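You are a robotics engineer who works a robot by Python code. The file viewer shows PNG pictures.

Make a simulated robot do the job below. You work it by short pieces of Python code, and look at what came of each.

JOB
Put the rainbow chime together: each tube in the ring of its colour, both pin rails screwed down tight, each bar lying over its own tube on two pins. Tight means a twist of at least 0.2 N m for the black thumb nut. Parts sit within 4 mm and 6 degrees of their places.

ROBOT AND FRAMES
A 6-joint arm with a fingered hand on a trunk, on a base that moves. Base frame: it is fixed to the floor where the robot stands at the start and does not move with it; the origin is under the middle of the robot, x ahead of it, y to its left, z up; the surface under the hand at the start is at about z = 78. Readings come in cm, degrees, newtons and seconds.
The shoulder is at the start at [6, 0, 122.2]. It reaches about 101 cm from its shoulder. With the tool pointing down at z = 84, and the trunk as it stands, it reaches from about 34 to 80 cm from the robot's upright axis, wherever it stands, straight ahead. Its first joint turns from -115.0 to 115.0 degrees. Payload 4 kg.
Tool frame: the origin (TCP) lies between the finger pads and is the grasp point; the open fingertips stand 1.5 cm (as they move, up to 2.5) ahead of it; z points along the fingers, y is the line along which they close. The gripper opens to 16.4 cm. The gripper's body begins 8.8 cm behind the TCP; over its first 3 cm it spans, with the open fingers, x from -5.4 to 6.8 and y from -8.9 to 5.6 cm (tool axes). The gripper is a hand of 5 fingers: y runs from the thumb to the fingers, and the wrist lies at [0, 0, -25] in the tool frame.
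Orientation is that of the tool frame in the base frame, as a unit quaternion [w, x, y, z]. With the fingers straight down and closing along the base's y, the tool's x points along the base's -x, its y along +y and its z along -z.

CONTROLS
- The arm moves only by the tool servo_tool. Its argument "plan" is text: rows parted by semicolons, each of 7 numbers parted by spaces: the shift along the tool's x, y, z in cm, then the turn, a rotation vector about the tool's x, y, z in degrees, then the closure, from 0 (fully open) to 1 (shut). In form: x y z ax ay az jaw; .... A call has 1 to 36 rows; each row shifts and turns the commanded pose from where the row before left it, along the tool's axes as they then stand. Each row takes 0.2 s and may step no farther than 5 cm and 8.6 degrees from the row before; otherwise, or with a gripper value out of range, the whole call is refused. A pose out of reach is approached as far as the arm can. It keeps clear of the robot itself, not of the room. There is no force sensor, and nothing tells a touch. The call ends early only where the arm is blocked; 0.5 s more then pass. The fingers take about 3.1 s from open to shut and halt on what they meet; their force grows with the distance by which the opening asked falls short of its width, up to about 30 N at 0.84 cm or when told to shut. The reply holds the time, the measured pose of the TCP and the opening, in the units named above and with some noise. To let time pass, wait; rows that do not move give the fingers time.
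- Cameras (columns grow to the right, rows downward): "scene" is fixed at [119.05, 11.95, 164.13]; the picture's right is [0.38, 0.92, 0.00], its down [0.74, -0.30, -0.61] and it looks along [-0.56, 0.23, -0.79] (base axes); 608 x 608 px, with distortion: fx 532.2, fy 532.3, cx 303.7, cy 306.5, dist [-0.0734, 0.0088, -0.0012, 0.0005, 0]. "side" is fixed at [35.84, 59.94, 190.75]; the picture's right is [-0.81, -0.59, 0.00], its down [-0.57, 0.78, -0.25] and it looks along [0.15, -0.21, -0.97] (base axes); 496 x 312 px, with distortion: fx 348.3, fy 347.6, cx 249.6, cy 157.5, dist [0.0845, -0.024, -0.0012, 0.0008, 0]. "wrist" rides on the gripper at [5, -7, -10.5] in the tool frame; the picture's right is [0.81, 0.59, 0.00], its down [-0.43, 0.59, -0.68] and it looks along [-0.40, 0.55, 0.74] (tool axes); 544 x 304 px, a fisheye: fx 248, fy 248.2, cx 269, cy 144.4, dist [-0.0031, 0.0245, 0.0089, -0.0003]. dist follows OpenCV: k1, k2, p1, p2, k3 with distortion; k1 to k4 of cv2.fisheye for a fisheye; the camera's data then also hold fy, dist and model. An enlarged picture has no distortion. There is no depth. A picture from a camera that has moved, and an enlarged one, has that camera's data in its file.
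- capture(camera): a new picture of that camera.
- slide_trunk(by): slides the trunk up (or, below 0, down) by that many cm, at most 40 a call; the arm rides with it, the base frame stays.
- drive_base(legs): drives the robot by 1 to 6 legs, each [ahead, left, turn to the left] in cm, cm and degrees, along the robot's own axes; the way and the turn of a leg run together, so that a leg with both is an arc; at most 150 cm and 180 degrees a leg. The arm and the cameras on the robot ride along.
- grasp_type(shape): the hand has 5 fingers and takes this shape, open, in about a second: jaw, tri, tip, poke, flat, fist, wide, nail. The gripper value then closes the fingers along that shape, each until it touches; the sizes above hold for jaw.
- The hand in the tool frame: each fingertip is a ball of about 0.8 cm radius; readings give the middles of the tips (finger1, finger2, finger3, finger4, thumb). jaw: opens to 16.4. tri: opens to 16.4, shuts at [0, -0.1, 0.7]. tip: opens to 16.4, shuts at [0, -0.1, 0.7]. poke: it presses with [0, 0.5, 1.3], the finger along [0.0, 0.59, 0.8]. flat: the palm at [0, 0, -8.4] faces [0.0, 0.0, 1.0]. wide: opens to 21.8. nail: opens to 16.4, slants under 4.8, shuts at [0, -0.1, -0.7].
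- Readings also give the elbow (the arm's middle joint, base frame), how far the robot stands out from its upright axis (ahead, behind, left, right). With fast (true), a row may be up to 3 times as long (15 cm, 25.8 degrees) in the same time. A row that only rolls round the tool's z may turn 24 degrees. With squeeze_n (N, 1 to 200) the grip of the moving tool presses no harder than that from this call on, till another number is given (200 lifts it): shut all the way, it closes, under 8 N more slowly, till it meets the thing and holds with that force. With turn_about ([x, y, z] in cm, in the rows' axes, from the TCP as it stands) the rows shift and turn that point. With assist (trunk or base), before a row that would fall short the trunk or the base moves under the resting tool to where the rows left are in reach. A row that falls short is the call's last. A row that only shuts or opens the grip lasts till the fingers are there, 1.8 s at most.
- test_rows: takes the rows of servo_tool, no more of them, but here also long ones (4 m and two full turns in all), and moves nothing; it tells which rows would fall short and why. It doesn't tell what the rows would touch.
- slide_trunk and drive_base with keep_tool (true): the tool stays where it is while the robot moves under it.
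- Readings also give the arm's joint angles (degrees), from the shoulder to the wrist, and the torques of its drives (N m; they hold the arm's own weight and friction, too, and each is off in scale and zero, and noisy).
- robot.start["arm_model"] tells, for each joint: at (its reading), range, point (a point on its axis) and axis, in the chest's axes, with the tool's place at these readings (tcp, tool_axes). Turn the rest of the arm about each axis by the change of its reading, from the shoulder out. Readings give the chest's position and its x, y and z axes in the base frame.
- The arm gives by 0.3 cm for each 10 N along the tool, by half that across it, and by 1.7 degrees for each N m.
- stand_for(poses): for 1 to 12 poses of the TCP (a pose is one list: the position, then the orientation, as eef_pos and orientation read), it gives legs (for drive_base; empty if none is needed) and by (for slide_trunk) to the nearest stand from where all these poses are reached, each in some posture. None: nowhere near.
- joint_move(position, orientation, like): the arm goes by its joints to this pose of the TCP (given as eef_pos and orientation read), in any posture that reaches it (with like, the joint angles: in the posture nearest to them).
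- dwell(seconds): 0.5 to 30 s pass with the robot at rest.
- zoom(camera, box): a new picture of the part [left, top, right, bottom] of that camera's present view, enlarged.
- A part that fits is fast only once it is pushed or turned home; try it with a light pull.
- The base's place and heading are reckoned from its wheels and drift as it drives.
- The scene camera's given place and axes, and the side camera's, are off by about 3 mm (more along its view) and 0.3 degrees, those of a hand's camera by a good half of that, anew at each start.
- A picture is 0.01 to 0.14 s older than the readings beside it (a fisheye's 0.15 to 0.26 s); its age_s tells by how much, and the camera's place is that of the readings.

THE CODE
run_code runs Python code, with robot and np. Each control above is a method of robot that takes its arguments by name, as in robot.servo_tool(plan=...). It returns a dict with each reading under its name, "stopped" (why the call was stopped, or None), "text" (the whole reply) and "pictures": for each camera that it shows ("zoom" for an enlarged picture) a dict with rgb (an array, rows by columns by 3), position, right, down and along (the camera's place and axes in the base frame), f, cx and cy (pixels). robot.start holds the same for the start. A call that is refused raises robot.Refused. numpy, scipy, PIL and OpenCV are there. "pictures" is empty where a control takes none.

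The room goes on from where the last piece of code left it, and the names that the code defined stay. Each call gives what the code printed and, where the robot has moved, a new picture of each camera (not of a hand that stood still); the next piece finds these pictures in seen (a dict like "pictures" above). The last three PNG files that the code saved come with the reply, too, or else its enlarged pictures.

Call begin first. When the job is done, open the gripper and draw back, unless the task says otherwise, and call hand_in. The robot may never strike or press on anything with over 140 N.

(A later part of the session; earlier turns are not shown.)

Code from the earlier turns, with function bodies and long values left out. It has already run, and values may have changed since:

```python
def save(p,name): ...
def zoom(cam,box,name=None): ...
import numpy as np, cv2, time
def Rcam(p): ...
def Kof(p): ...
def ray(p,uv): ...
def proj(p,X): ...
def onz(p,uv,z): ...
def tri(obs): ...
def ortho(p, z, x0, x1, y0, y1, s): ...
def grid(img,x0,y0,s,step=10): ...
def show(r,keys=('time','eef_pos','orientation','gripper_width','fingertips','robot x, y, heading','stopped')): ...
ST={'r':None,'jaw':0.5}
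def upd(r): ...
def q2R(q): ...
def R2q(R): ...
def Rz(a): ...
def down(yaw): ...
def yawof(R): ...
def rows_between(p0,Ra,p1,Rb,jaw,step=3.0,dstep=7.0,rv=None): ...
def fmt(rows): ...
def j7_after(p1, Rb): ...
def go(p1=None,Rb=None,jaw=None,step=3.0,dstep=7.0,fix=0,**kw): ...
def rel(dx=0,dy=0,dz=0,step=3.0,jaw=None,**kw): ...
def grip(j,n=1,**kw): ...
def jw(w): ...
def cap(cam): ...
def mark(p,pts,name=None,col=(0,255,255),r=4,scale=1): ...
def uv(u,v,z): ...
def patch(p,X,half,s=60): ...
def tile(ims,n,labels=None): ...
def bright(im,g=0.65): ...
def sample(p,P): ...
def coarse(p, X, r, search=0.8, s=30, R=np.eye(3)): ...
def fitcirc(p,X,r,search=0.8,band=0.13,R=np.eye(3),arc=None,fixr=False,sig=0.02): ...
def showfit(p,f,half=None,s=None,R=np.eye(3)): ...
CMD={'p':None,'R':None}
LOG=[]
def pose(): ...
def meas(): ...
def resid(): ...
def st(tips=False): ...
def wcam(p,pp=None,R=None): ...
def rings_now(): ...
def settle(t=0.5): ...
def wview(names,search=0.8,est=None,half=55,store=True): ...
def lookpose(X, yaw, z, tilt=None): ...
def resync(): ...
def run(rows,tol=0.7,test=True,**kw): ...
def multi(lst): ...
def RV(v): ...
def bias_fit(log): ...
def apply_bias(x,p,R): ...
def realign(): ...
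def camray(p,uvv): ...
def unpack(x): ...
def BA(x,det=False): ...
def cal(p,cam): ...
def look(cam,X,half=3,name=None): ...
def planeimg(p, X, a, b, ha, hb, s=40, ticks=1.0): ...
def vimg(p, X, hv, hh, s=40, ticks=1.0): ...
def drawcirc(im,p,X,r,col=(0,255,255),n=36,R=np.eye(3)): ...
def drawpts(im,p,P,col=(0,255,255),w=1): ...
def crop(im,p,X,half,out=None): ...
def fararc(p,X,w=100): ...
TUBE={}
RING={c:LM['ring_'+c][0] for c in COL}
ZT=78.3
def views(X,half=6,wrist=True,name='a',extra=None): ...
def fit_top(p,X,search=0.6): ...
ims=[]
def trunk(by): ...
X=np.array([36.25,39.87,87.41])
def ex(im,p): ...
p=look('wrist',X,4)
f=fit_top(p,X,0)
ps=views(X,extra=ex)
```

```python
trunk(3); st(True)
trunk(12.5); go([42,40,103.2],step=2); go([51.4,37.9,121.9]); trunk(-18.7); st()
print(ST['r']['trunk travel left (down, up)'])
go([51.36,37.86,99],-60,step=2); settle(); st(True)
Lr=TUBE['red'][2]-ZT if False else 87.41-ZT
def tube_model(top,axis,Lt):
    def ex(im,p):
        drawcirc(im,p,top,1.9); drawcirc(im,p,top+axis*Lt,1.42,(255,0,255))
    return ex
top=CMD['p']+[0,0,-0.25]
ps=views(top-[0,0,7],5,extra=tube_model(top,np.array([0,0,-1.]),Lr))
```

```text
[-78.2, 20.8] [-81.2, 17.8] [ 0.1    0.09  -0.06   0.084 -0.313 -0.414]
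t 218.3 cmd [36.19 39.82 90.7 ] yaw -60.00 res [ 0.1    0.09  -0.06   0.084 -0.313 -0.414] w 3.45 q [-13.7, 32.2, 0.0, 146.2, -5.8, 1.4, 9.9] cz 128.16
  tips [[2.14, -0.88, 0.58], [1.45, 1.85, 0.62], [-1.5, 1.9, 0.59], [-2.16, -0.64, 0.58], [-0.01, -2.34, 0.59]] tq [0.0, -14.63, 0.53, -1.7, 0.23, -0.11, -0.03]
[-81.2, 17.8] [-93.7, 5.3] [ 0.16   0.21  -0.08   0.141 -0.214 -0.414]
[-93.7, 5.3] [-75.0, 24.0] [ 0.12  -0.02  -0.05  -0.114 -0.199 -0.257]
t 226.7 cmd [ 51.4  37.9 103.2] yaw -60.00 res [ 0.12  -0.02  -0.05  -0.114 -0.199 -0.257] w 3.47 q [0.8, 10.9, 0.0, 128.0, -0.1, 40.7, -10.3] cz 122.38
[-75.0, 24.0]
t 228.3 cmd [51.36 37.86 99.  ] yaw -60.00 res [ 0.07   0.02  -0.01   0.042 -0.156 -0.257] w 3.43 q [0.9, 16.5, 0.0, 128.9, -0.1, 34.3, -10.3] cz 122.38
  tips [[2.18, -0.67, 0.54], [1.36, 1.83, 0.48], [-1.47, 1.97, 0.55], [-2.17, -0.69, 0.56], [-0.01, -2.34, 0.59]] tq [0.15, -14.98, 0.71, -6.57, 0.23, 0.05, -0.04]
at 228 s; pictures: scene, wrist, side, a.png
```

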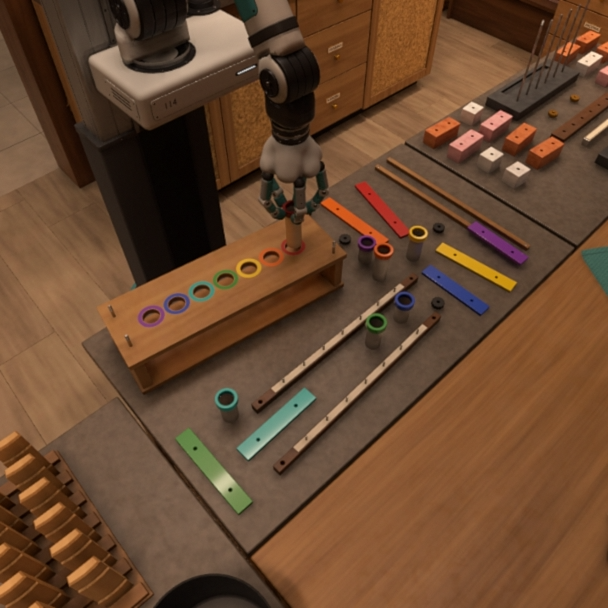

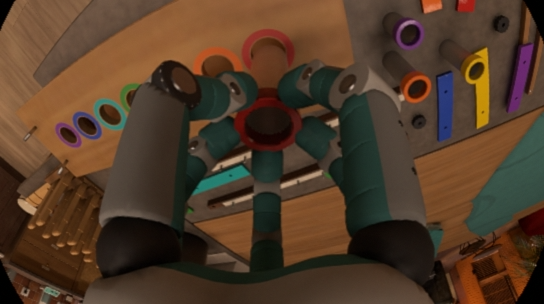

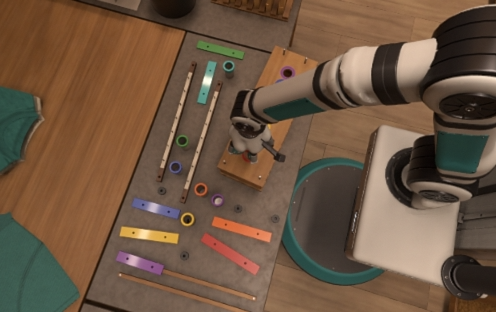

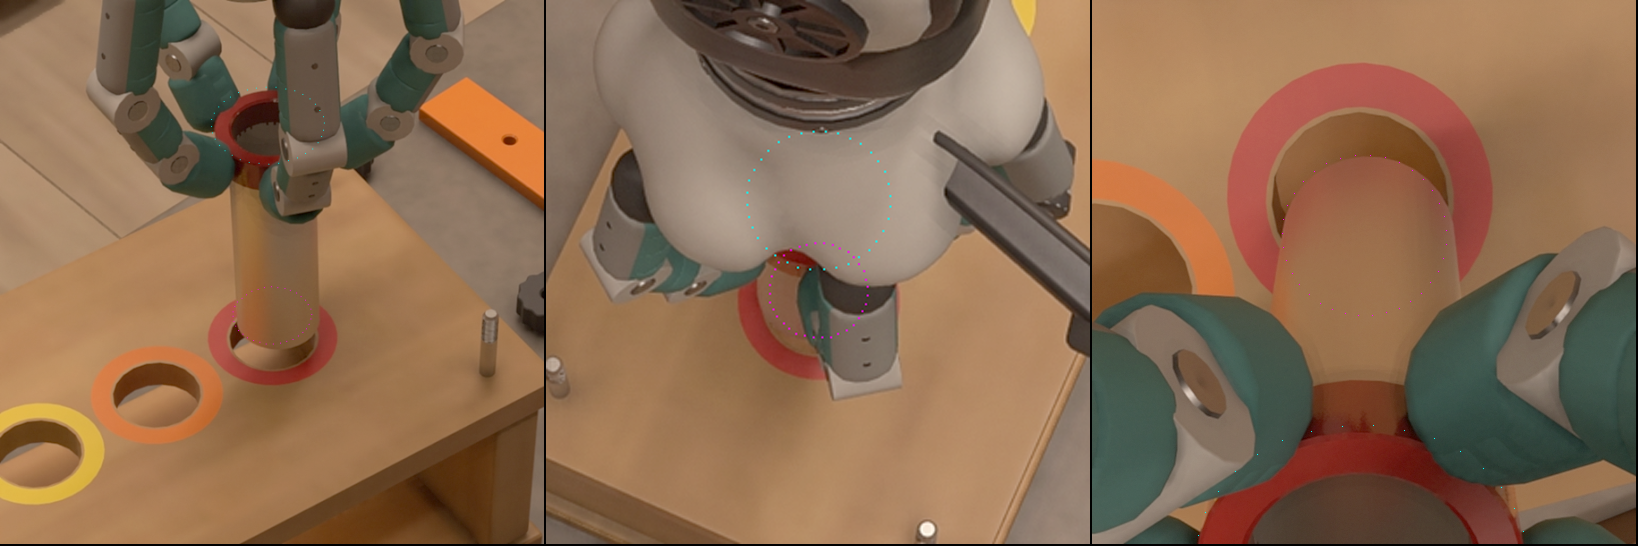

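```python
lib10=r'''
def neararc(p,X,w=85):
    d=p['position']-np.array(X); a=np.degrees(np.arctan2(d[1],d[0])); return (a-w,a+w)
def shiftcam(p,d):
    q=dict(p); q['position']=p['position']+np.array(d); return q
def arc_search(p,X,r,arc,search=0.5,s=40,R=np.eye(3)):
    # centre that puts the strongest radial edge along the arc
    h=search+r+0.3; g=np.arange(-h,h+1e-6,1/s); A,B=np.meshgrid(g,g,indexing='ij')
    im,ok=sample(p,np.array(X)+A[...,None]*R[:,0]+B[...,None]*R[:,1]); im=cv2.GaussianBlur(np.sqrt(np.maximum(im,0)),(0,0),1.2)
    ga=np.gradient(im,axis=0); gb=np.gradient(im,axis=1)
    n=int(search*s); c=len(g)//2; acc=np.zeros((2*n+1,2*n+1))
    for t in np.radians(np.linspace(arc[0],arc[1],50)):
        i=c+int(round(r*s*np.cos(t))); j=c+int(round(r*s*np.sin(t)))
        a_=ga[i-n:i+n+1,j-n:j+n+1]; b_=gb[i-n:i+n+1,j-n:j+n+1]
        d=np.linalg.norm(a_*np.cos(t)+b_*np.sin(t),axis=2)-np.linalg.norm(-a_*np.sin(t)+b_*np.cos(t),axis=2)
        acc+=np.clip(d,-0.05,0.15)
    i,j=np.unravel_index(acc.argmax(),acc.shape)
    return np.array(X)+g[c+i-n]*R[:,0]+g[c+j-n]*R[:,1]
def fit_top(p,X,search=0.6):
    arc=fararc(p,X,105)
    if search: X=arc_search(p,X,1.9,arc,search)
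    return fitcirc(p,X,1.9,0,band=0.1,arc=arc,fixr=True)
def tube_bottom(c,zb,show='a',ps=None):
    Xb=np.r_[CMD['p'][:2],zb]; o=[]; ims=[]
    for cam in ('scene','wrist'):
        p=ps[cam] if ps else look(cam,(Xb+RING[c])/2,3.6)
        arc=neararc(p,RING[c],100)
        f=fitcirc(p,arc_search(p,RING[c],2.35,arc,0.4),2.35,0,band=0.08,arc=arc,fixr=True)
        p=shiftcam(p,RING[c]-f['X']); dr=f['X']-RING[c]
        arc=neararc(p,Xb,88)
        g=fitcirc(p,arc_search(p,Xb,1.42,arc,0.5),1.42,0,band=0.08,arc=arc,fixr=True)
        o.append((p,g['uv'])); print('  ',cam,'ring off',dr[:2],'rim-ring',g['X'][:2]-RING[c][:2],'inl %.2f %.2f'%(f['inl'],g['inl']))
        im=bright(p['rgb']).copy(); drawcirc(im,p,g['X'],1.42); drawcirc(im,p,RING[c],2.35,(255,255,255)); ims.append(crop(im,p,Xb,3.5,400))
    X,res=tri(o); print('   bottom',X,'to ring',X-RING[c],res)
    if show: save(tile(ims,2),show+'.png')
    return X,ims
'''
open('lib10.py','w').write(lib10); exec(lib10)
Xb,_=tube_bottom('red',99-0.29-Lr+0.08)
```

```text
scene ring off [ 0.019 -0.004] rim-ring [0.374 0.1  ] inl 1.00 0.63
   wrist ring off [-0.168 -0.068] rim-ring [0.169 0.14 ] inl 1.00 0.63
   bottom [51.601 38.002 89.53 ] to ring [0.236 0.142 1.034] [0.009 0.009]
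at 228 s; pictures: a.png
```

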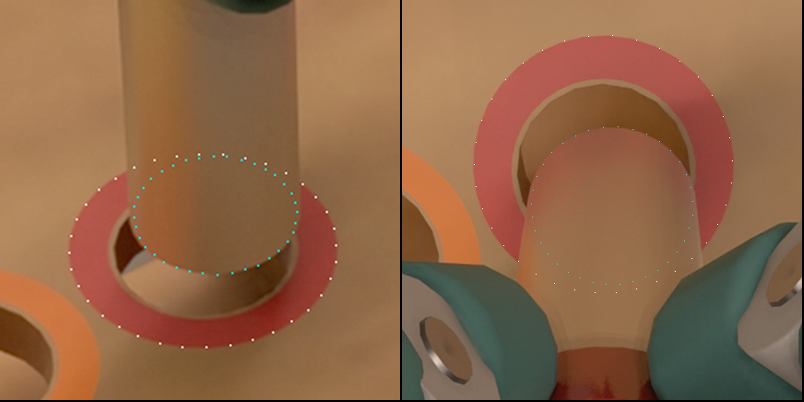

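```python
d=RING['red']-Xb; rel(d[0],d[1],-0.5); settle()
Xb,_=tube_bottom('red',Xb[2]-0.5)
p=look('wrist',RING['red'],3); print(fitcirc(p,RING['red']+[-0.15,-0.06,0],1.56,0,band=0.08,arc=neararc(p,RING['red'],60)))
d=RING['red']-Xb
if np.hypot(*d[:2])<0.12:
    rel(d[0],d[1],0); rel(dz=-1.5,step=0.3); settle(); st(True)
ps=views(RING['red']+[0,0,3],5,name='b')
```

```text
scene ring off [ 0.012 -0.006] rim-ring [ 0.009 -0.033] inl 1.00 0.60
   wrist ring off [-0.187 -0.051] rim-ring [-0.407  0.005] inl 0.97 0.42
   bottom [51.092 37.89  88.728] to ring [-0.272  0.03   0.232] [0.04 0.04]
{'X': array([51.205, 37.8  , 88.496]), 'r': np.float64(1.5880370324043604), 'inl': np.float64(1.0), 'uv': array([266.049, 285.812])}
at 230 s; pictures: scene, wrist, side, a.png, b.png
```

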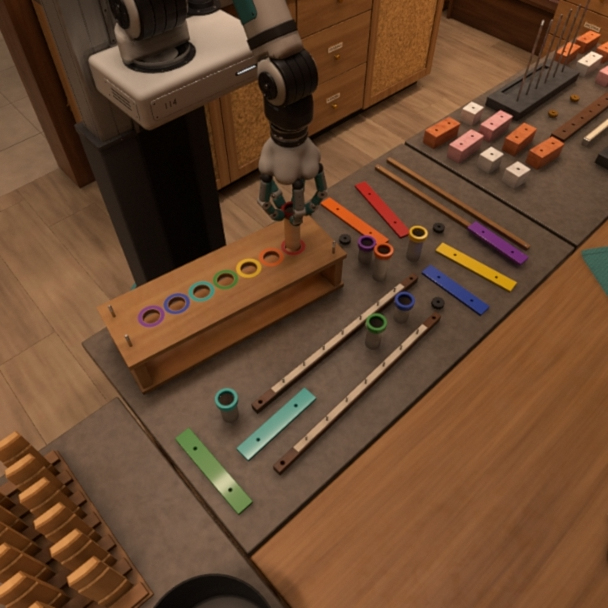

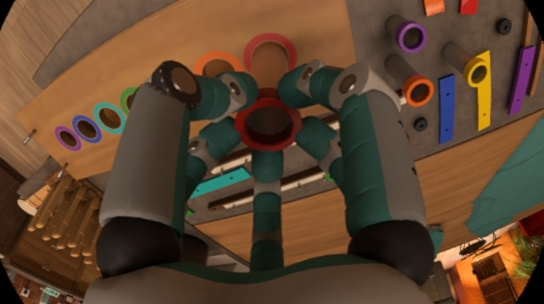

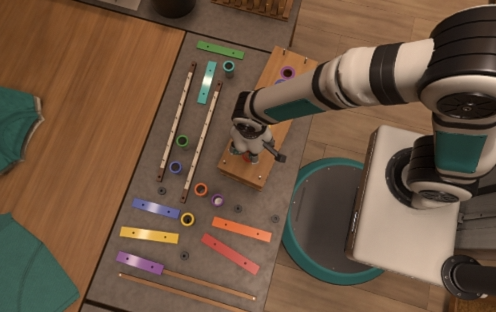

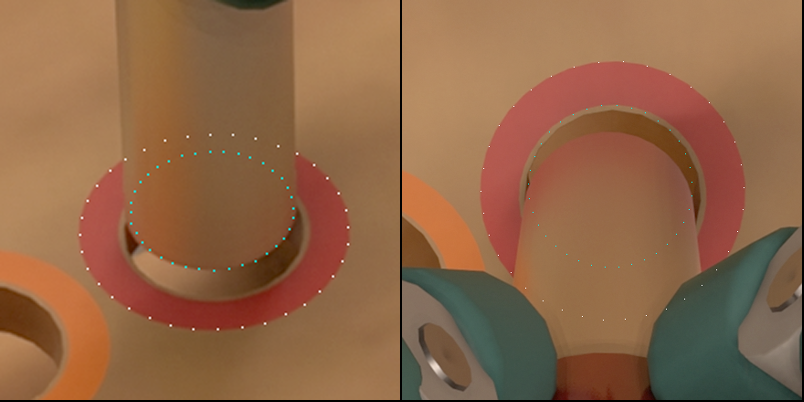

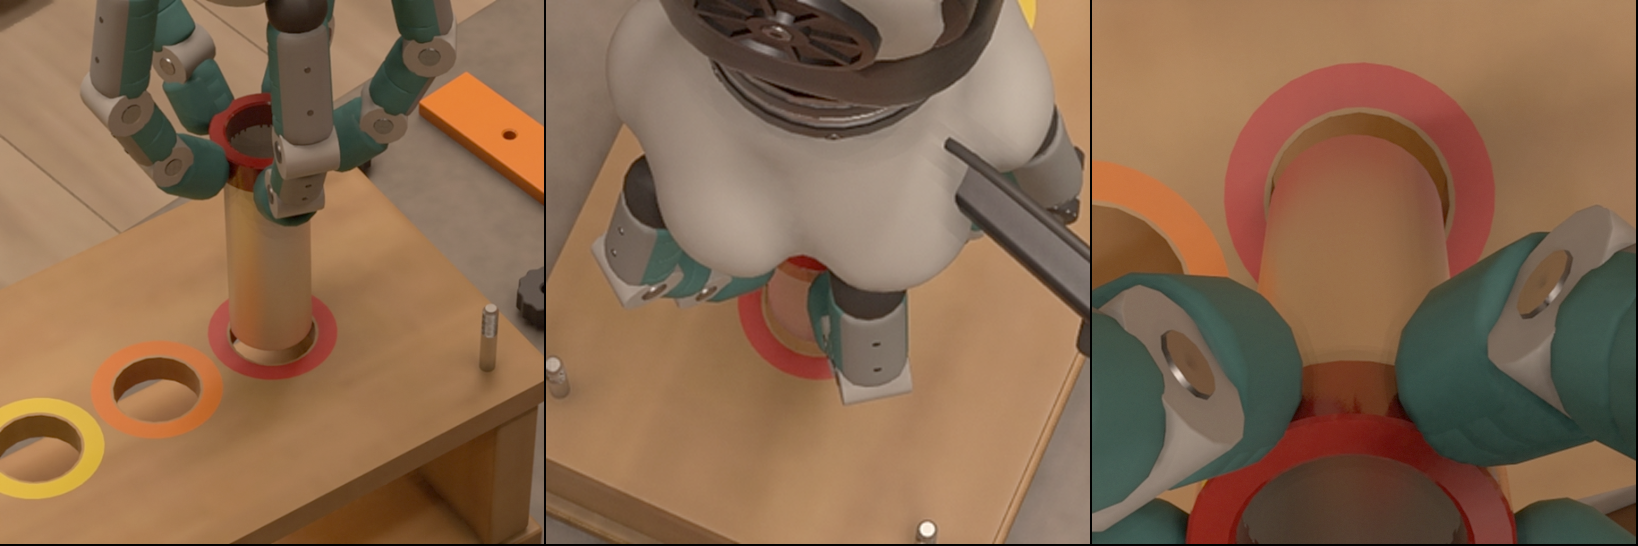

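```python
rel(0,0.02,-1.5,step=0.3); st(True)
rel(dz=-3,step=0.8); st(True)
ps=views(RING['red']+[0,0,3],5,name='b')
```

```text
t 231.3 cmd [51.124 37.738 97.   ] yaw -60.00 res [-0.034  0.032 -0.13   0.042 -0.156 -0.257] w 3.43 q [1.1, 19.2, 0.0, 129.3, 0.0, 31.2, -10.6] cz 122.38
  tips [[2.31, -0.69, 0.59], [1.36, 1.83, 0.48], [-1.38, 1.99, 0.58], [-2.17, -0.69, 0.56], [-0.01, -2.34, 0.59]] tq [-0.77, -15.01, 0.7, -6.77, 0.19, -0.14, -0.04]
t 232.4 cmd [51.124 37.738 94.   ] yaw -60.00 res [ 0.216  0.092 -0.05   0.042 -0.156 -0.257] w 3.4 q [1.0, 23.4, 0.0, 129.1, -0.1, 27.1, -10.4] cz 122.38
  tips [[2.17, -0.71, 0.6], [1.3, 1.99, 0.49], [-1.59, 1.96, 0.66], [-2.17, -0.69, 0.56], [0.01, -2.22, 0.64]] tq [0.03, -16.36, 0.71, -5.73, 0.19, -0.1, -0.04]
at 232 s; pictures: scene, wrist, side, b.png
```

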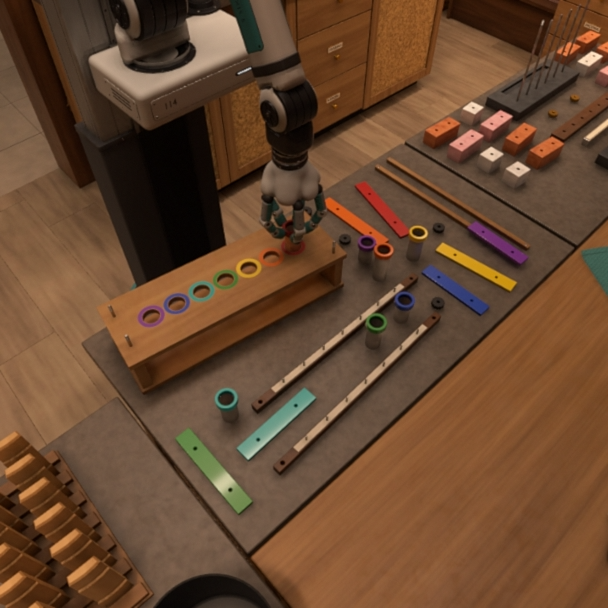

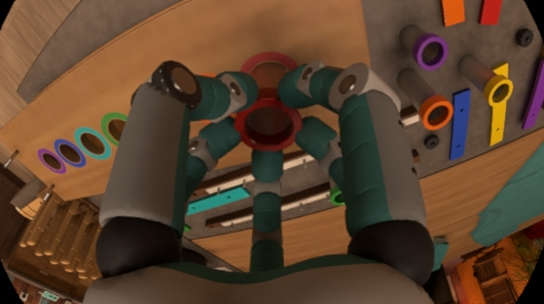

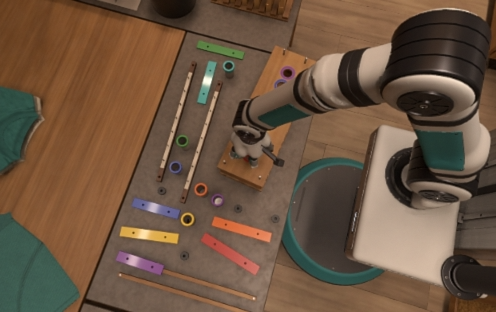

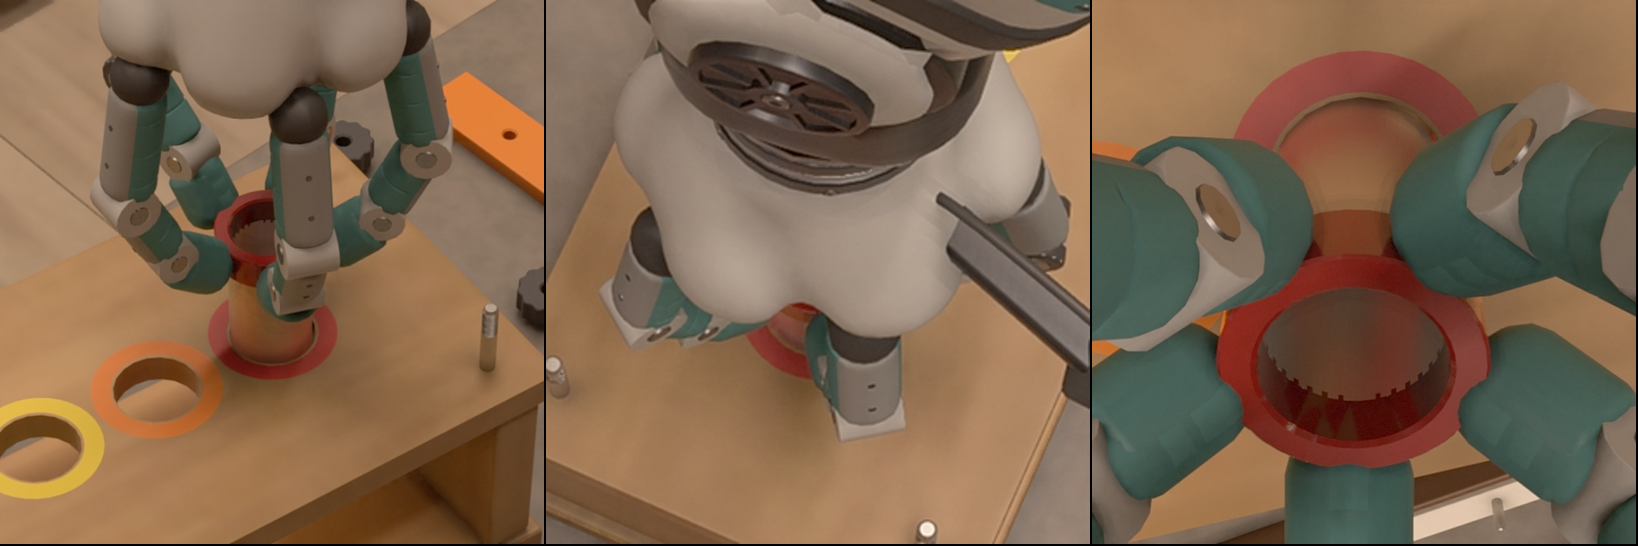

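```python
rel(0.04,0.03,-3,step=0.8); rel(dz=-0.9,step=0.3); settle(); st(True)
ps=views(RING['red']+[0,0,1],5,name='b')
grip(jw(5.4)); rel(dz=3,step=1); rel(dz=9); settle(); st()
def check_tube(c,name='a'):
    X=RING[c]+[0,0,1.1]; o=[]; ims=[]
    for cam in ('scene','wrist'):
        p=look(cam,X,3.5); f=fit_top(p,X,0.4); o.append((p,f['uv'])); im=bright(p['rgb']).copy(); drawcirc(im,p,f['X'],1.9); ims.append(crop(im,p,X,3.5,400))
        print('  ',cam,f['X']-RING[c],round(f['inl'],2))
    if name: save(tile(ims,2),name+'.png')
    return ims
_=check_tube('red')
```

```text
t 235.3 cmd [51.164 37.768 90.1  ] yaw -60.00 res [ 0.026  0.062  0.01   0.084 -0.313 -0.414] w 3.39 q [1.1, 29.6, 0.0, 128.2, 0.0, 21.8, -10.7] cz 122.38
  tips [[2.32, -0.67, 0.6], [1.38, 2.07, 0.59], [-1.43, 1.98, 0.63], [-2.17, -0.69, 0.56], [0.01, -2.22, 0.64]] tq [1.32, -16.24, 0.27, -4.64, 0.01, 0.03, -0.06]
t 239.6 cmd [ 51.164  37.768 102.1  ] yaw -60.00 res [ 0.076 -0.048  0.05  -0.015 -0.256 -0.414] w 5.43 q [1.2, 12.0, 0.0, 129.0, -0.1, 38.8, -10.7] cz 122.38
   scene [ 0.043 -0.082  1.1  ] 0.8
   wrist [-0.134  0.069  1.1  ] 0.68
at 240 s; pictures: scene, wrist, side, b.png, a.png
```

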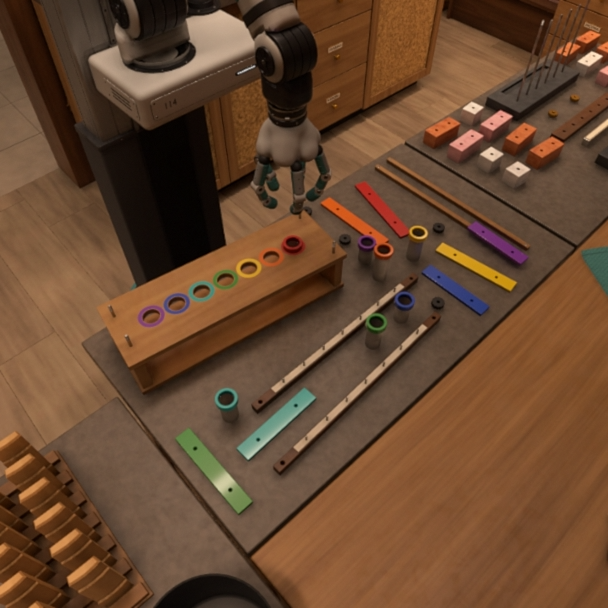

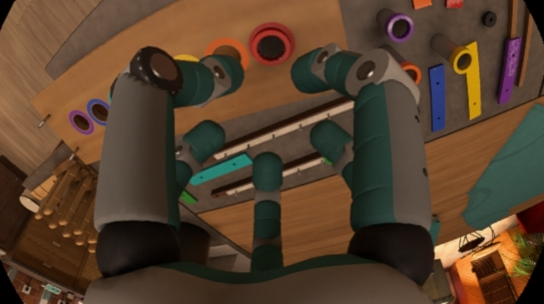

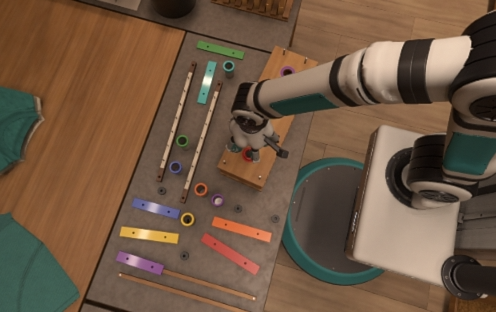

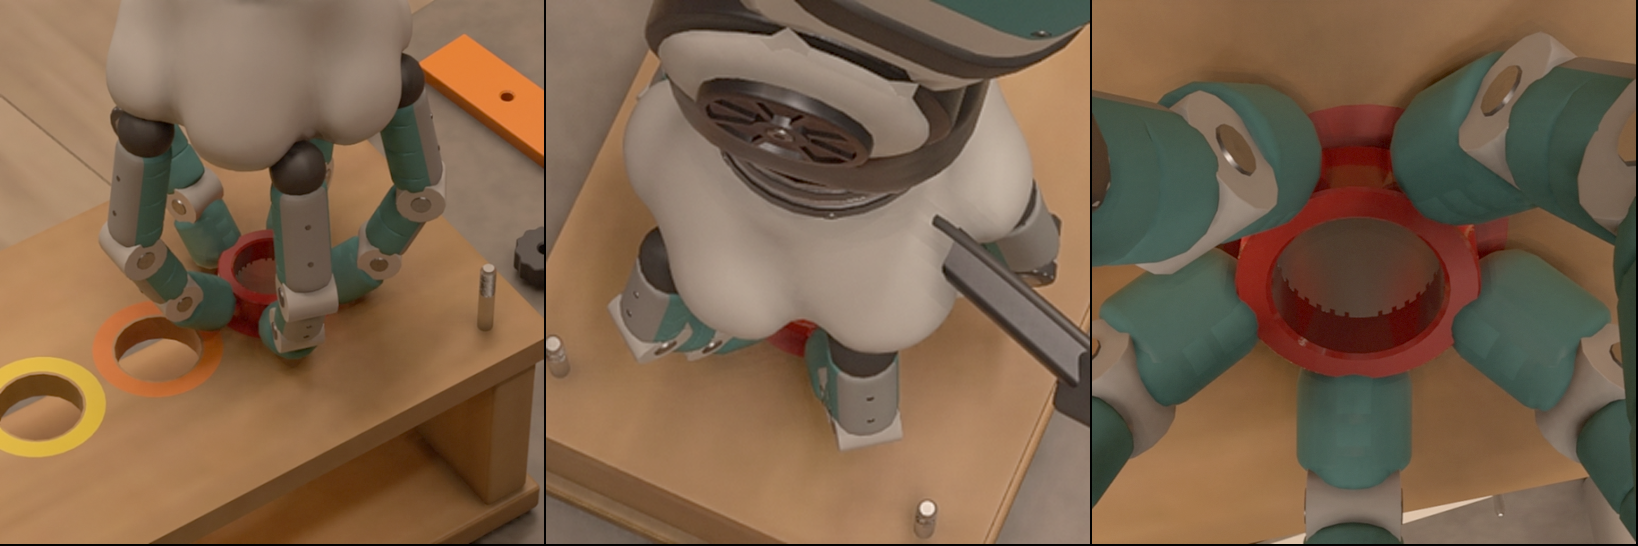

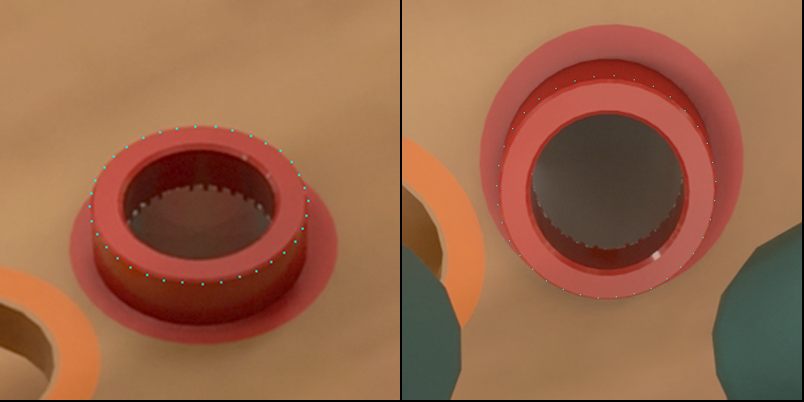

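```python
print(realign())
lib11=r'''
def pick_tube(c,yaw,ztravel=100):
    X=TUBE[c].copy()
    p0=CMD['p']
    if p0[2]<ztravel-0.01: go([p0[0],p0[1],ztravel])
    go([X[0],X[1],ztravel],yaw,jaw=jw(5.8)); go([X[0],X[1],X[2]+5],step=2); settle()
    p=look('wrist',X,4); f=fit_top(p,X,0.5); print('above',c,f['X']-X,round(f['inl'],2))
    if f['inl']<0.6 or np.linalg.norm(f['X']-X)>0.45: save(bright(p['rgb']),'err.png'); raise RuntimeError('tube not where expected')
    X=f['X']; go([X[0],X[1],X[2]+0.28],step=1.2); settle()
    p=look('wrist',X,4); f=fit_top(p,X,0.4); print('at',f['X']-X,round(f['inl'],2))
    if f['inl']<0.6 or np.linalg.norm(f['X']-X)>0.3: save(bright(p['rgb']),'err.png'); raise RuntimeError('tube not where expected')
    grip(jw(4.6),squeeze_n=10); grip(jw(2.8),2); st(True)
    if not 3.1<ST['r']['gripper_width']<3.9: raise RuntimeError('odd width')
    rel(dz=2,step=0.8)
def hover_tube(c,yaw):
    Lt=TUBE[c][2]-ZT; zt=93.5+Lt+0.3; p0=CMD['p']; R=RING[c]
    go([p0[0],p0[1],zt]); go([R[0],R[1],zt],yaw); z=R[2]+1.5+Lt+0.28; go([R[0],R[1],z],step=2); settle(); st()
    Xb,ims=tube_bottom(c,R[2]+1.5); return Xb
def insert_tube(c,Xb):
    R=RING[c]; d=R-Xb
    if np.hypot(*d[:2])>0.45 or abs(d[2]+1.5)>0.3: raise RuntimeError('odd measure')
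    rel(d[0],d[1],-0.9,step=0.5); rel(dz=-1.8,step=0.3); e=resid(); st()
    if e[2]>0.3: raise RuntimeError('seems blocked')
    go([CMD['p'][0],CMD['p'][1],R[2]+2.4],step=0.8); go([CMD['p'][0],CMD['p'][1],R[2]+1.62],step=0.3); st(True)
    grip(jw(5.2)); rel(dz=3,step=1); go([CMD['p'][0],CMD['p'][1],101]); settle()
    return check_tube(c,None)
'''
open('lib11.py','w').write(lib11); exec(lib11)
pick_tube('orange',-60); Xb=hover_tube('orange',-60)
```

```text
(array([ 0.094, -0.042,  0.006,  0.024, -0.219, -0.324]), array([0.952, 1.29 , 0.68 , 0.417, 0.455, 0.556]), 9)
above orange [0.087 0.13  0.   ] 0.93
at [-0.203 -0.111  0.   ] 0.93
t 248.3 cmd [57.288 54.952 86.818] yaw -60.00 res [ 0.002 -0.052 -0.128 -0.198  0.115 -0.001] w 3.22 q [-14.5, 46.3, 0.0, 101.2, -0.1, 32.6, 4.6] cz 122.33
  tips [[2.4, -0.69, 0.59], [1.48, 2.01, 0.58], [-1.26, 1.86, 0.58], [-2.17, -0.69, 0.59], [0.08, -2.24, 0.6]] tq [-0.18, -22.85, 0.74, -6.01, 0.22, 0.0, -0.07]
t 254.8 cmd [52.403 32.985 98.506] yaw -60.00 res [ 0.137  0.055  0.244 -0.198  0.115 -0.001] w 3.22 q [8.0, 16.8, 0.0, 129.1, -0.2, 34.2, -17.8] cz 122.39
   scene ring off [ 0.027 -0.002] rim-ring [-0.169  0.117] inl 0.90 0.63
   wrist ring off [-0.14  -0.016] rim-ring [0.005 0.029] inl 1.00 0.60
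   bottom [52.354 33.042 90.125] to ring [-0.049  0.057  1.637] [0.022 0.022]
at 255 s; pictures: scene, wrist, side, a.png
```

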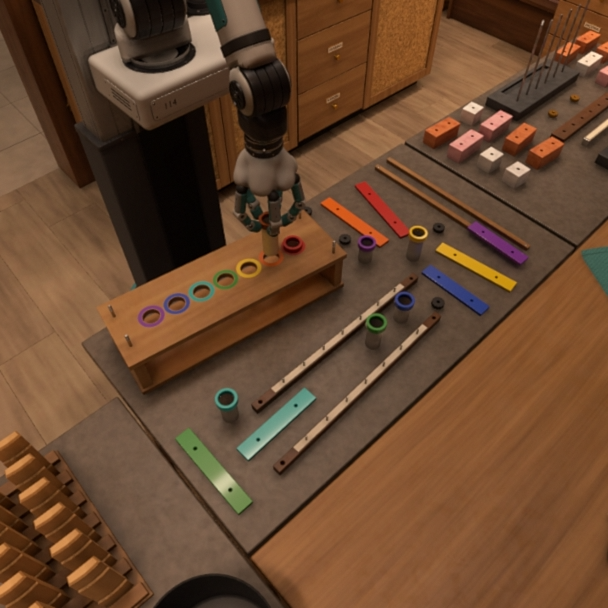

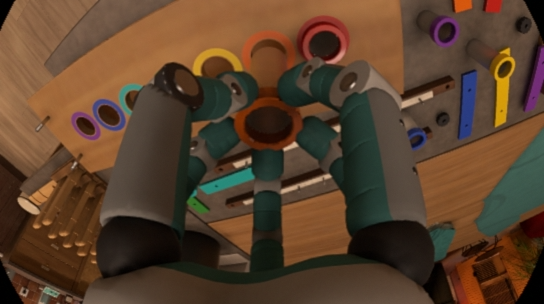

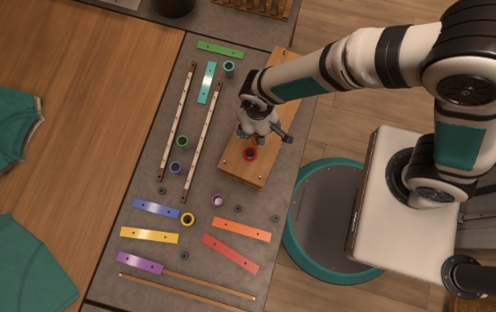

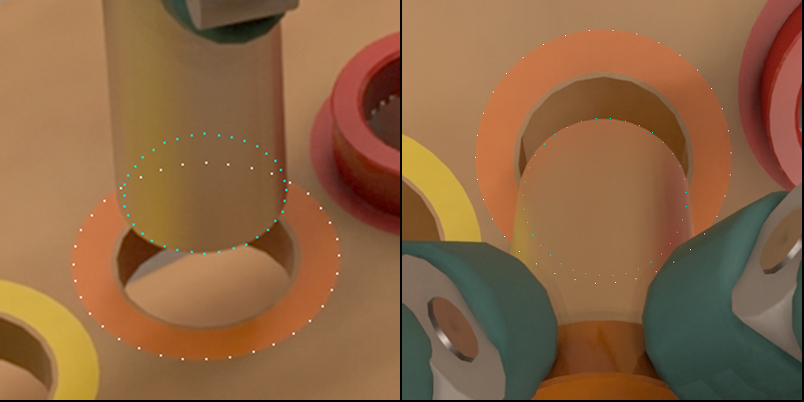

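```python
ims=insert_tube('orange',Xb); save(tile(ims,2),'b.png')
pick_tube('yellow',-60); Xb=hover_tube('yellow',-60)
```

```text
t 257.0 cmd [52.453 32.928 95.806] yaw -60.00 res [ 0.207  0.082  0.034 -0.198  0.115 -0.001] w 3.33 q [8.1, 20.9, 0.0, 129.1, -0.2, 30.2, -17.9] cz 122.39
t 259.9 cmd [52.453 32.928 90.108] yaw -60.00 res [ 0.087  0.042 -0.088 -0.198  0.115 -0.001] w 3.33 q [8.0, 29.6, 0.0, 128.0, -0.3, 22.5, -17.8] cz 122.39
  tips [[2.36, -0.81, 0.44], [1.46, 2.0, 0.6], [-1.43, 1.9, 0.57], [-2.28, -0.63, 0.59], [0.08, -2.24, 0.6]] tq [0.04, -17.36, 0.04, -5.56, 0.19, -0.34, -0.07]
   scene [ 0.062 -0.01   1.1  ] 0.67
   wrist [ 0.136 -0.033  1.1  ] 0.65
above yellow [0.016 0.087 0.   ] 0.95
at [-0.102 -0.032  0.   ] 0.83
t 272.9 cmd [55.017 64.232 86.035] yaw -60.00 res [ 0.003  0.108 -0.065 -0.099  0.058 -0.001] w 3.5 q [-23.5, 51.4, 0.0, 92.0, 0.0, 36.7, 13.5] cz 122.26
  tips [[2.13, -0.85, 0.6], [1.36, 1.9, 0.57], [-1.49, 1.94, 0.57], [-2.16, -0.68, 0.51], [0.05, -2.32, 0.55]] tq [-0.03, -24.38, 0.29, -7.07, 0.19, 0.04, -0.03]
t 279.7 cmd [53.431 28.108 97.709] yaw -60.00 res [-0.011  0.022 -0.189 -0.198  0.115  0.155] w 3.53 q [15.2, 18.5, 0.0, 128.7, -0.2, 32.9, -25.0] cz 122.44
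   scene ring off [ 0.029 -0.007] rim-ring [ 0.134 -0.058] inl 0.92 0.67
   wrist ring off [-0.021  0.022] rim-ring [ 0.027 -0.048] inl 0.83 0.62
   bottom [53.496 28.061 89.897] to ring [ 0.064 -0.047  1.423] [0.005 0.005]
at 280 s; pictures: scene, wrist, side, b.png, a.png
```

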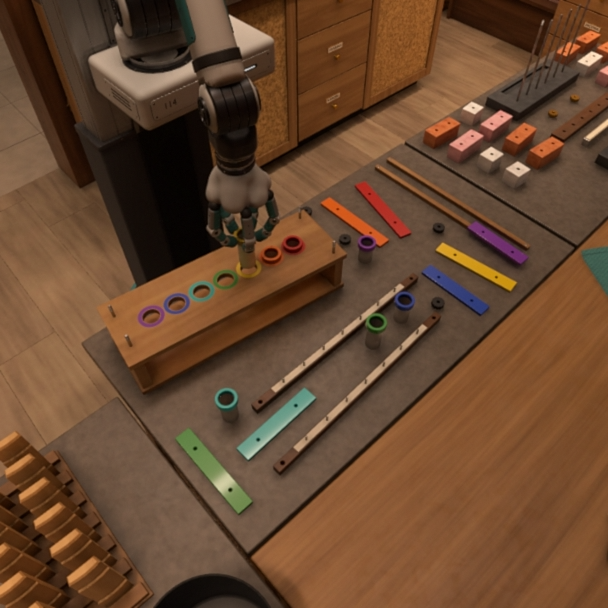

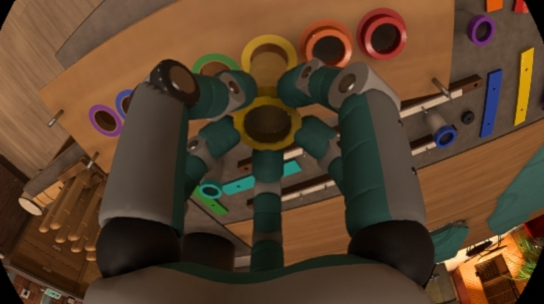

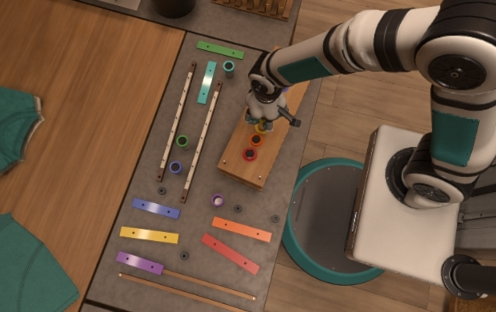

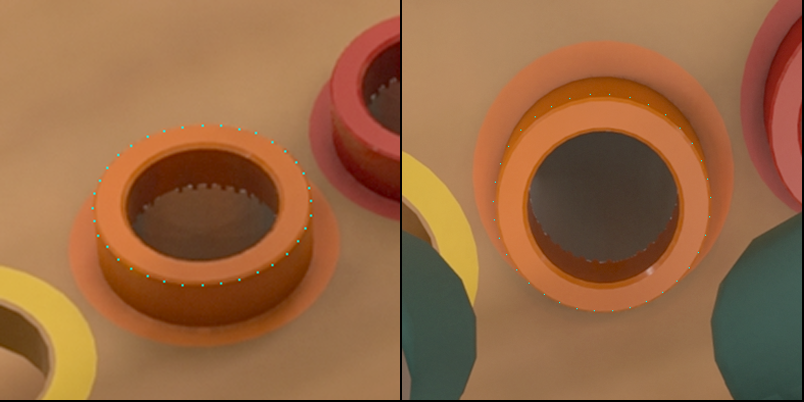

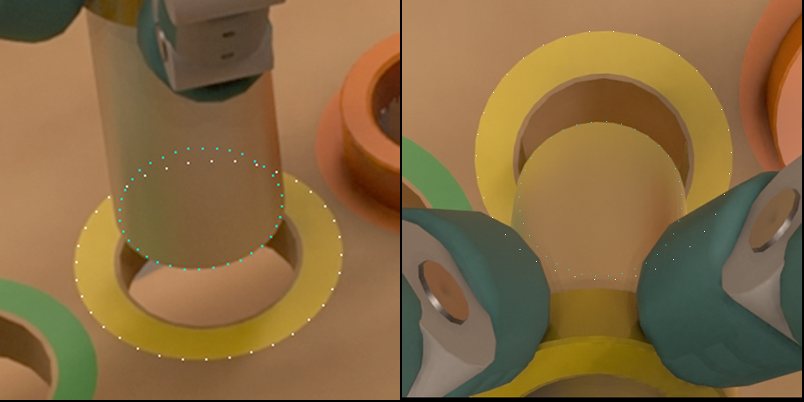

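```python
ims=insert_tube('yellow',Xb); save(tile(ims,2),'b.png')
pick_tube('green',-60); Xb=hover_tube('green',-60)
```

```text
t 282.3 cmd [53.367 28.155 95.009] yaw -60.00 res [ 0.083 -0.005 -0.029 -0.198  0.115  0.155] w 3.51 q [15.2, 22.2, 0.0, 128.7, -0.3, 29.2, -25.0] cz 122.44
t 284.9 cmd [53.367 28.155 90.094] yaw -60.00 res [-0.027 -0.185  0.026 -0.198  0.115  0.155] w 3.52 q [15.3, 29.6, 0.0, 127.9, -0.3, 22.6, -25.0] cz 122.44
  tips [[2.27, -0.77, 0.59], [1.42, 1.87, 0.58], [-1.35, 2.01, 0.58], [-2.23, -0.69, 0.65], [-0.06, -2.28, 0.61]] tq [-0.41, -16.4, 0.56, -5.17, 0.09, -0.07, -0.03]
   scene [-0.105 -0.063  1.1  ] 0.75
   wrist [-0.29  -0.011  1.1  ] 0.63
above green [ 0.103 -0.041  0.   ] 0.82
at [-0.114  0.12   0.   ] 0.58
Traceback (most recent call last):
  File "code39", line 3, in <module>
    pick_tube('green',-60); Xb=hover_tube('green',-60)
    ~~~~~~~~~^^^^^^^^^^^^^
RuntimeError: tube not where expected
at 295 s; pictures: scene, wrist, side, b.png, err.png
```

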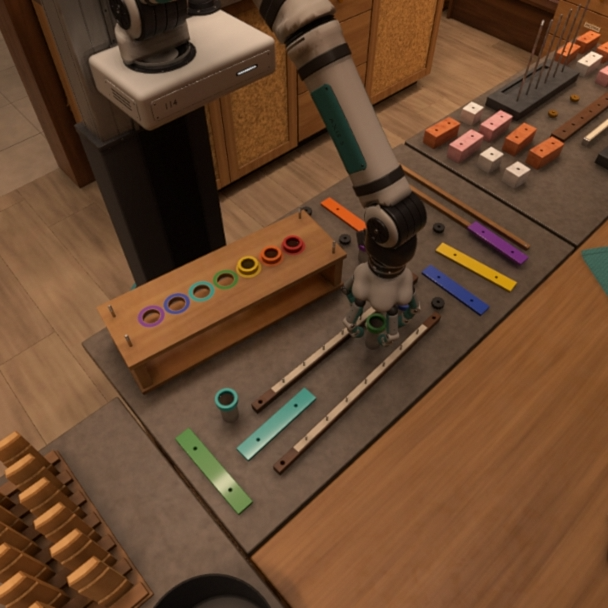

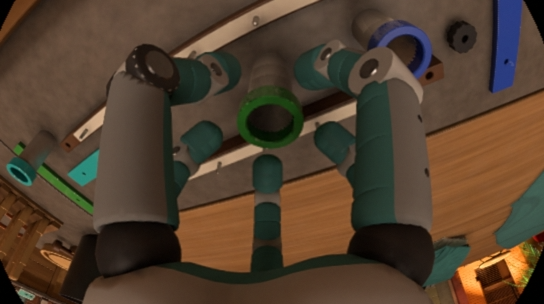

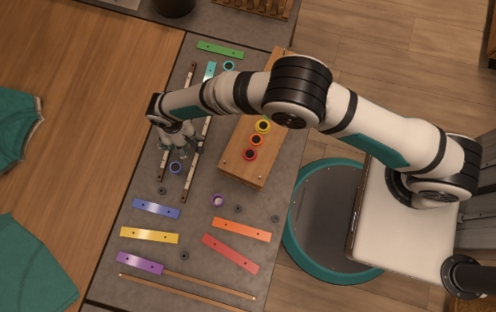

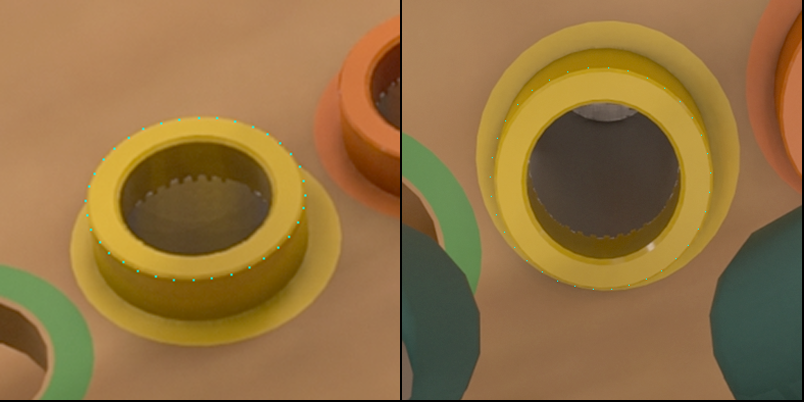

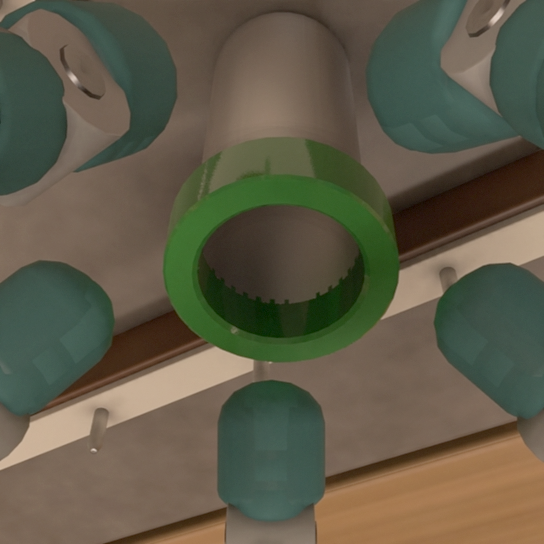

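```python
lib11=lib11.replace("f['inl']<0.6","f['inl']<0.42"); exec(lib11)
rel(-0.1,0.08,0); grip(jw(4.6),squeeze_n=10); grip(jw(2.8),2); st(True); rel(dz=2,step=0.8)
Xb=hover_tube('green',-60)
```

```text
t 298.1 cmd [71.703 46.012 85.608] yaw -60.00 res [-0.063 -0.012  0.142 -0.198  0.115 -0.001] w 3.46 q [-0.1, 57.0, 0.0, 80.8, -0.1, 42.2, -9.8] cz 122.33
  tips [[2.23, -0.7, 0.59], [1.35, 1.93, 0.6], [-1.34, 1.87, 0.62], [-2.28, -0.78, 0.56], [0.06, -2.33, 0.56]] tq [0.12, -26.14, 0.6, -7.44, 0.21, 0.04, -0.04]
t 304.4 cmd [54.465 23.23  97.275] yaw -60.00 res [-0.015 -0.03  -0.085 -0.198  0.115  0.098] w 3.49 q [22.2, 19.9, 0.0, 127.2, -0.3, 33.0, -32.0] cz 122.33
   scene ring off [0.009 0.001] rim-ring [ 0.225 -0.158] inl 1.00 0.52
   wrist ring off [0.028 0.091] rim-ring [ 0.019 -0.127] inl 0.97 0.72
   bottom [54.557 23.094 89.814] to ring [ 0.092 -0.136  1.347] [0. 0.]
at 304 s; pictures: scene, wrist, side, a.png
```

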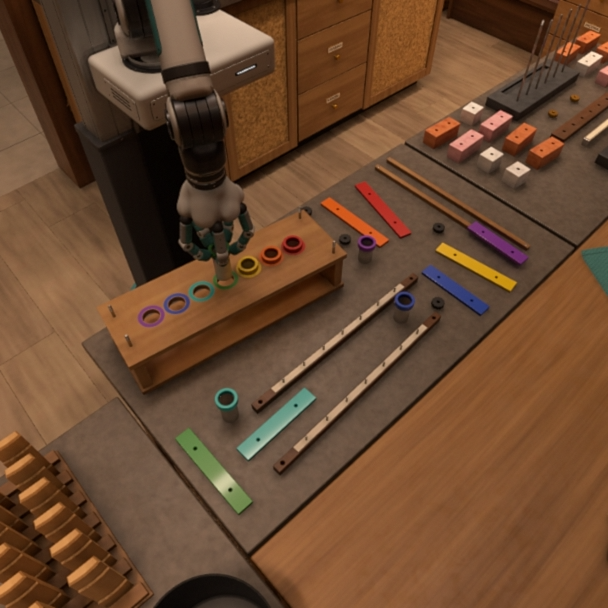

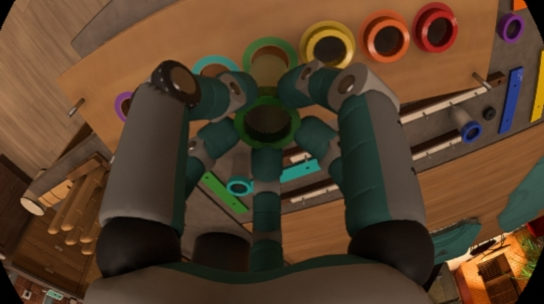

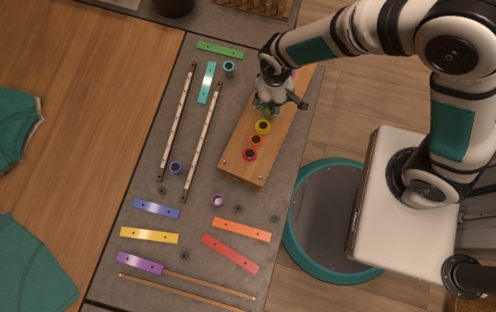

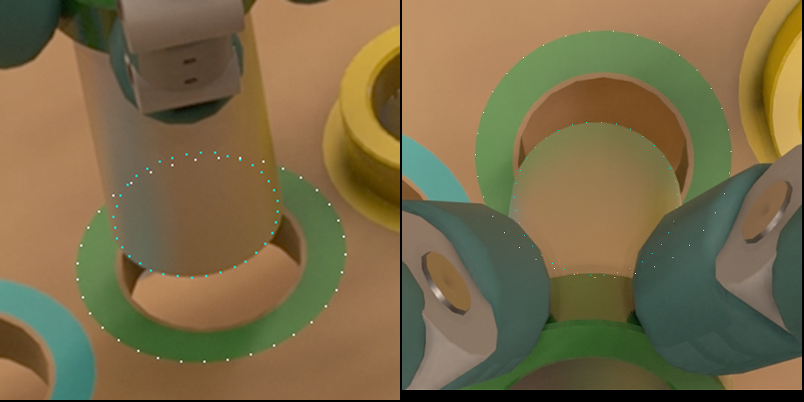

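```python
ims=insert_tube('green',Xb); save(tile(ims,2),'b.png')
pick_tube('teal',-60); Xb=hover_tube('teal',-60)
```

```text
t 306.5 cmd [54.373 23.366 94.575] yaw -60.00 res [ 0.037 -0.036 -0.035 -0.198  0.115  0.098] w 3.46 q [21.9, 23.8, 0.0, 127.2, -0.3, 29.2, -31.6] cz 122.33
t 309.1 cmd [54.373 23.366 90.087] yaw -60.00 res [-0.033 -0.016  0.043 -0.198  0.115  0.098] w 3.46 q [22.0, 30.5, 0.0, 126.2, -0.3, 23.4, -31.7] cz 122.33
  tips [[2.25, -0.66, 0.57], [1.35, 1.93, 0.6], [-1.34, 1.87, 0.62], [-2.28, -0.78, 0.56], [0.06, -2.33, 0.56]] tq [0.34, -17.66, 0.41, -4.63, 0.22, -0.08, -0.03]
   scene [-0.051  0.038  1.1  ] 0.78
   wrist [-0.002  0.054  1.1  ] 0.6
above teal [ 0.033 -0.108  0.   ] 1.0
at [-0.116  0.09   0.   ] 0.92
t 322.4 cmd [75.879 16.137 84.97 ] yaw -60.00 res [ 0.101 -0.077 -0.05  -0.042  0.157  0.098] w 3.37 q [27.8, 59.3, 0.0, 77.5, -0.2, 43.2, -37.7] cz 122.39
  tips [[2.3, -0.82, 0.64], [1.43, 1.93, 0.59], [-1.32, 1.93, 0.59], [-2.14, -0.74, 0.6], [-0.01, -2.53, 0.56]] tq [-0.14, -26.2, 0.57, -7.26, 0.18, -0.08, 0.0]
t 328.2 cmd [55.496 18.354 96.623] yaw -60.00 res [ 0.014  0.046  0.027 -0.141  0.214  0.098] w 3.42 q [28.5, 22.2, 0.0, 124.6, -0.3, 33.2, -38.3] cz 122.3
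   scene ring off [0.006 0.008] rim-ring [-0.084  0.094] inl 1.00 0.68
   wrist ring off [-0.001 -0.075] rim-ring [-0.101  0.129] inl 0.92 0.62
   bottom [55.4   18.466 89.938] to ring [-0.095  0.112  1.485] [0.016 0.016]
at 328 s; pictures: scene, wrist, side, b.png, a.png
```

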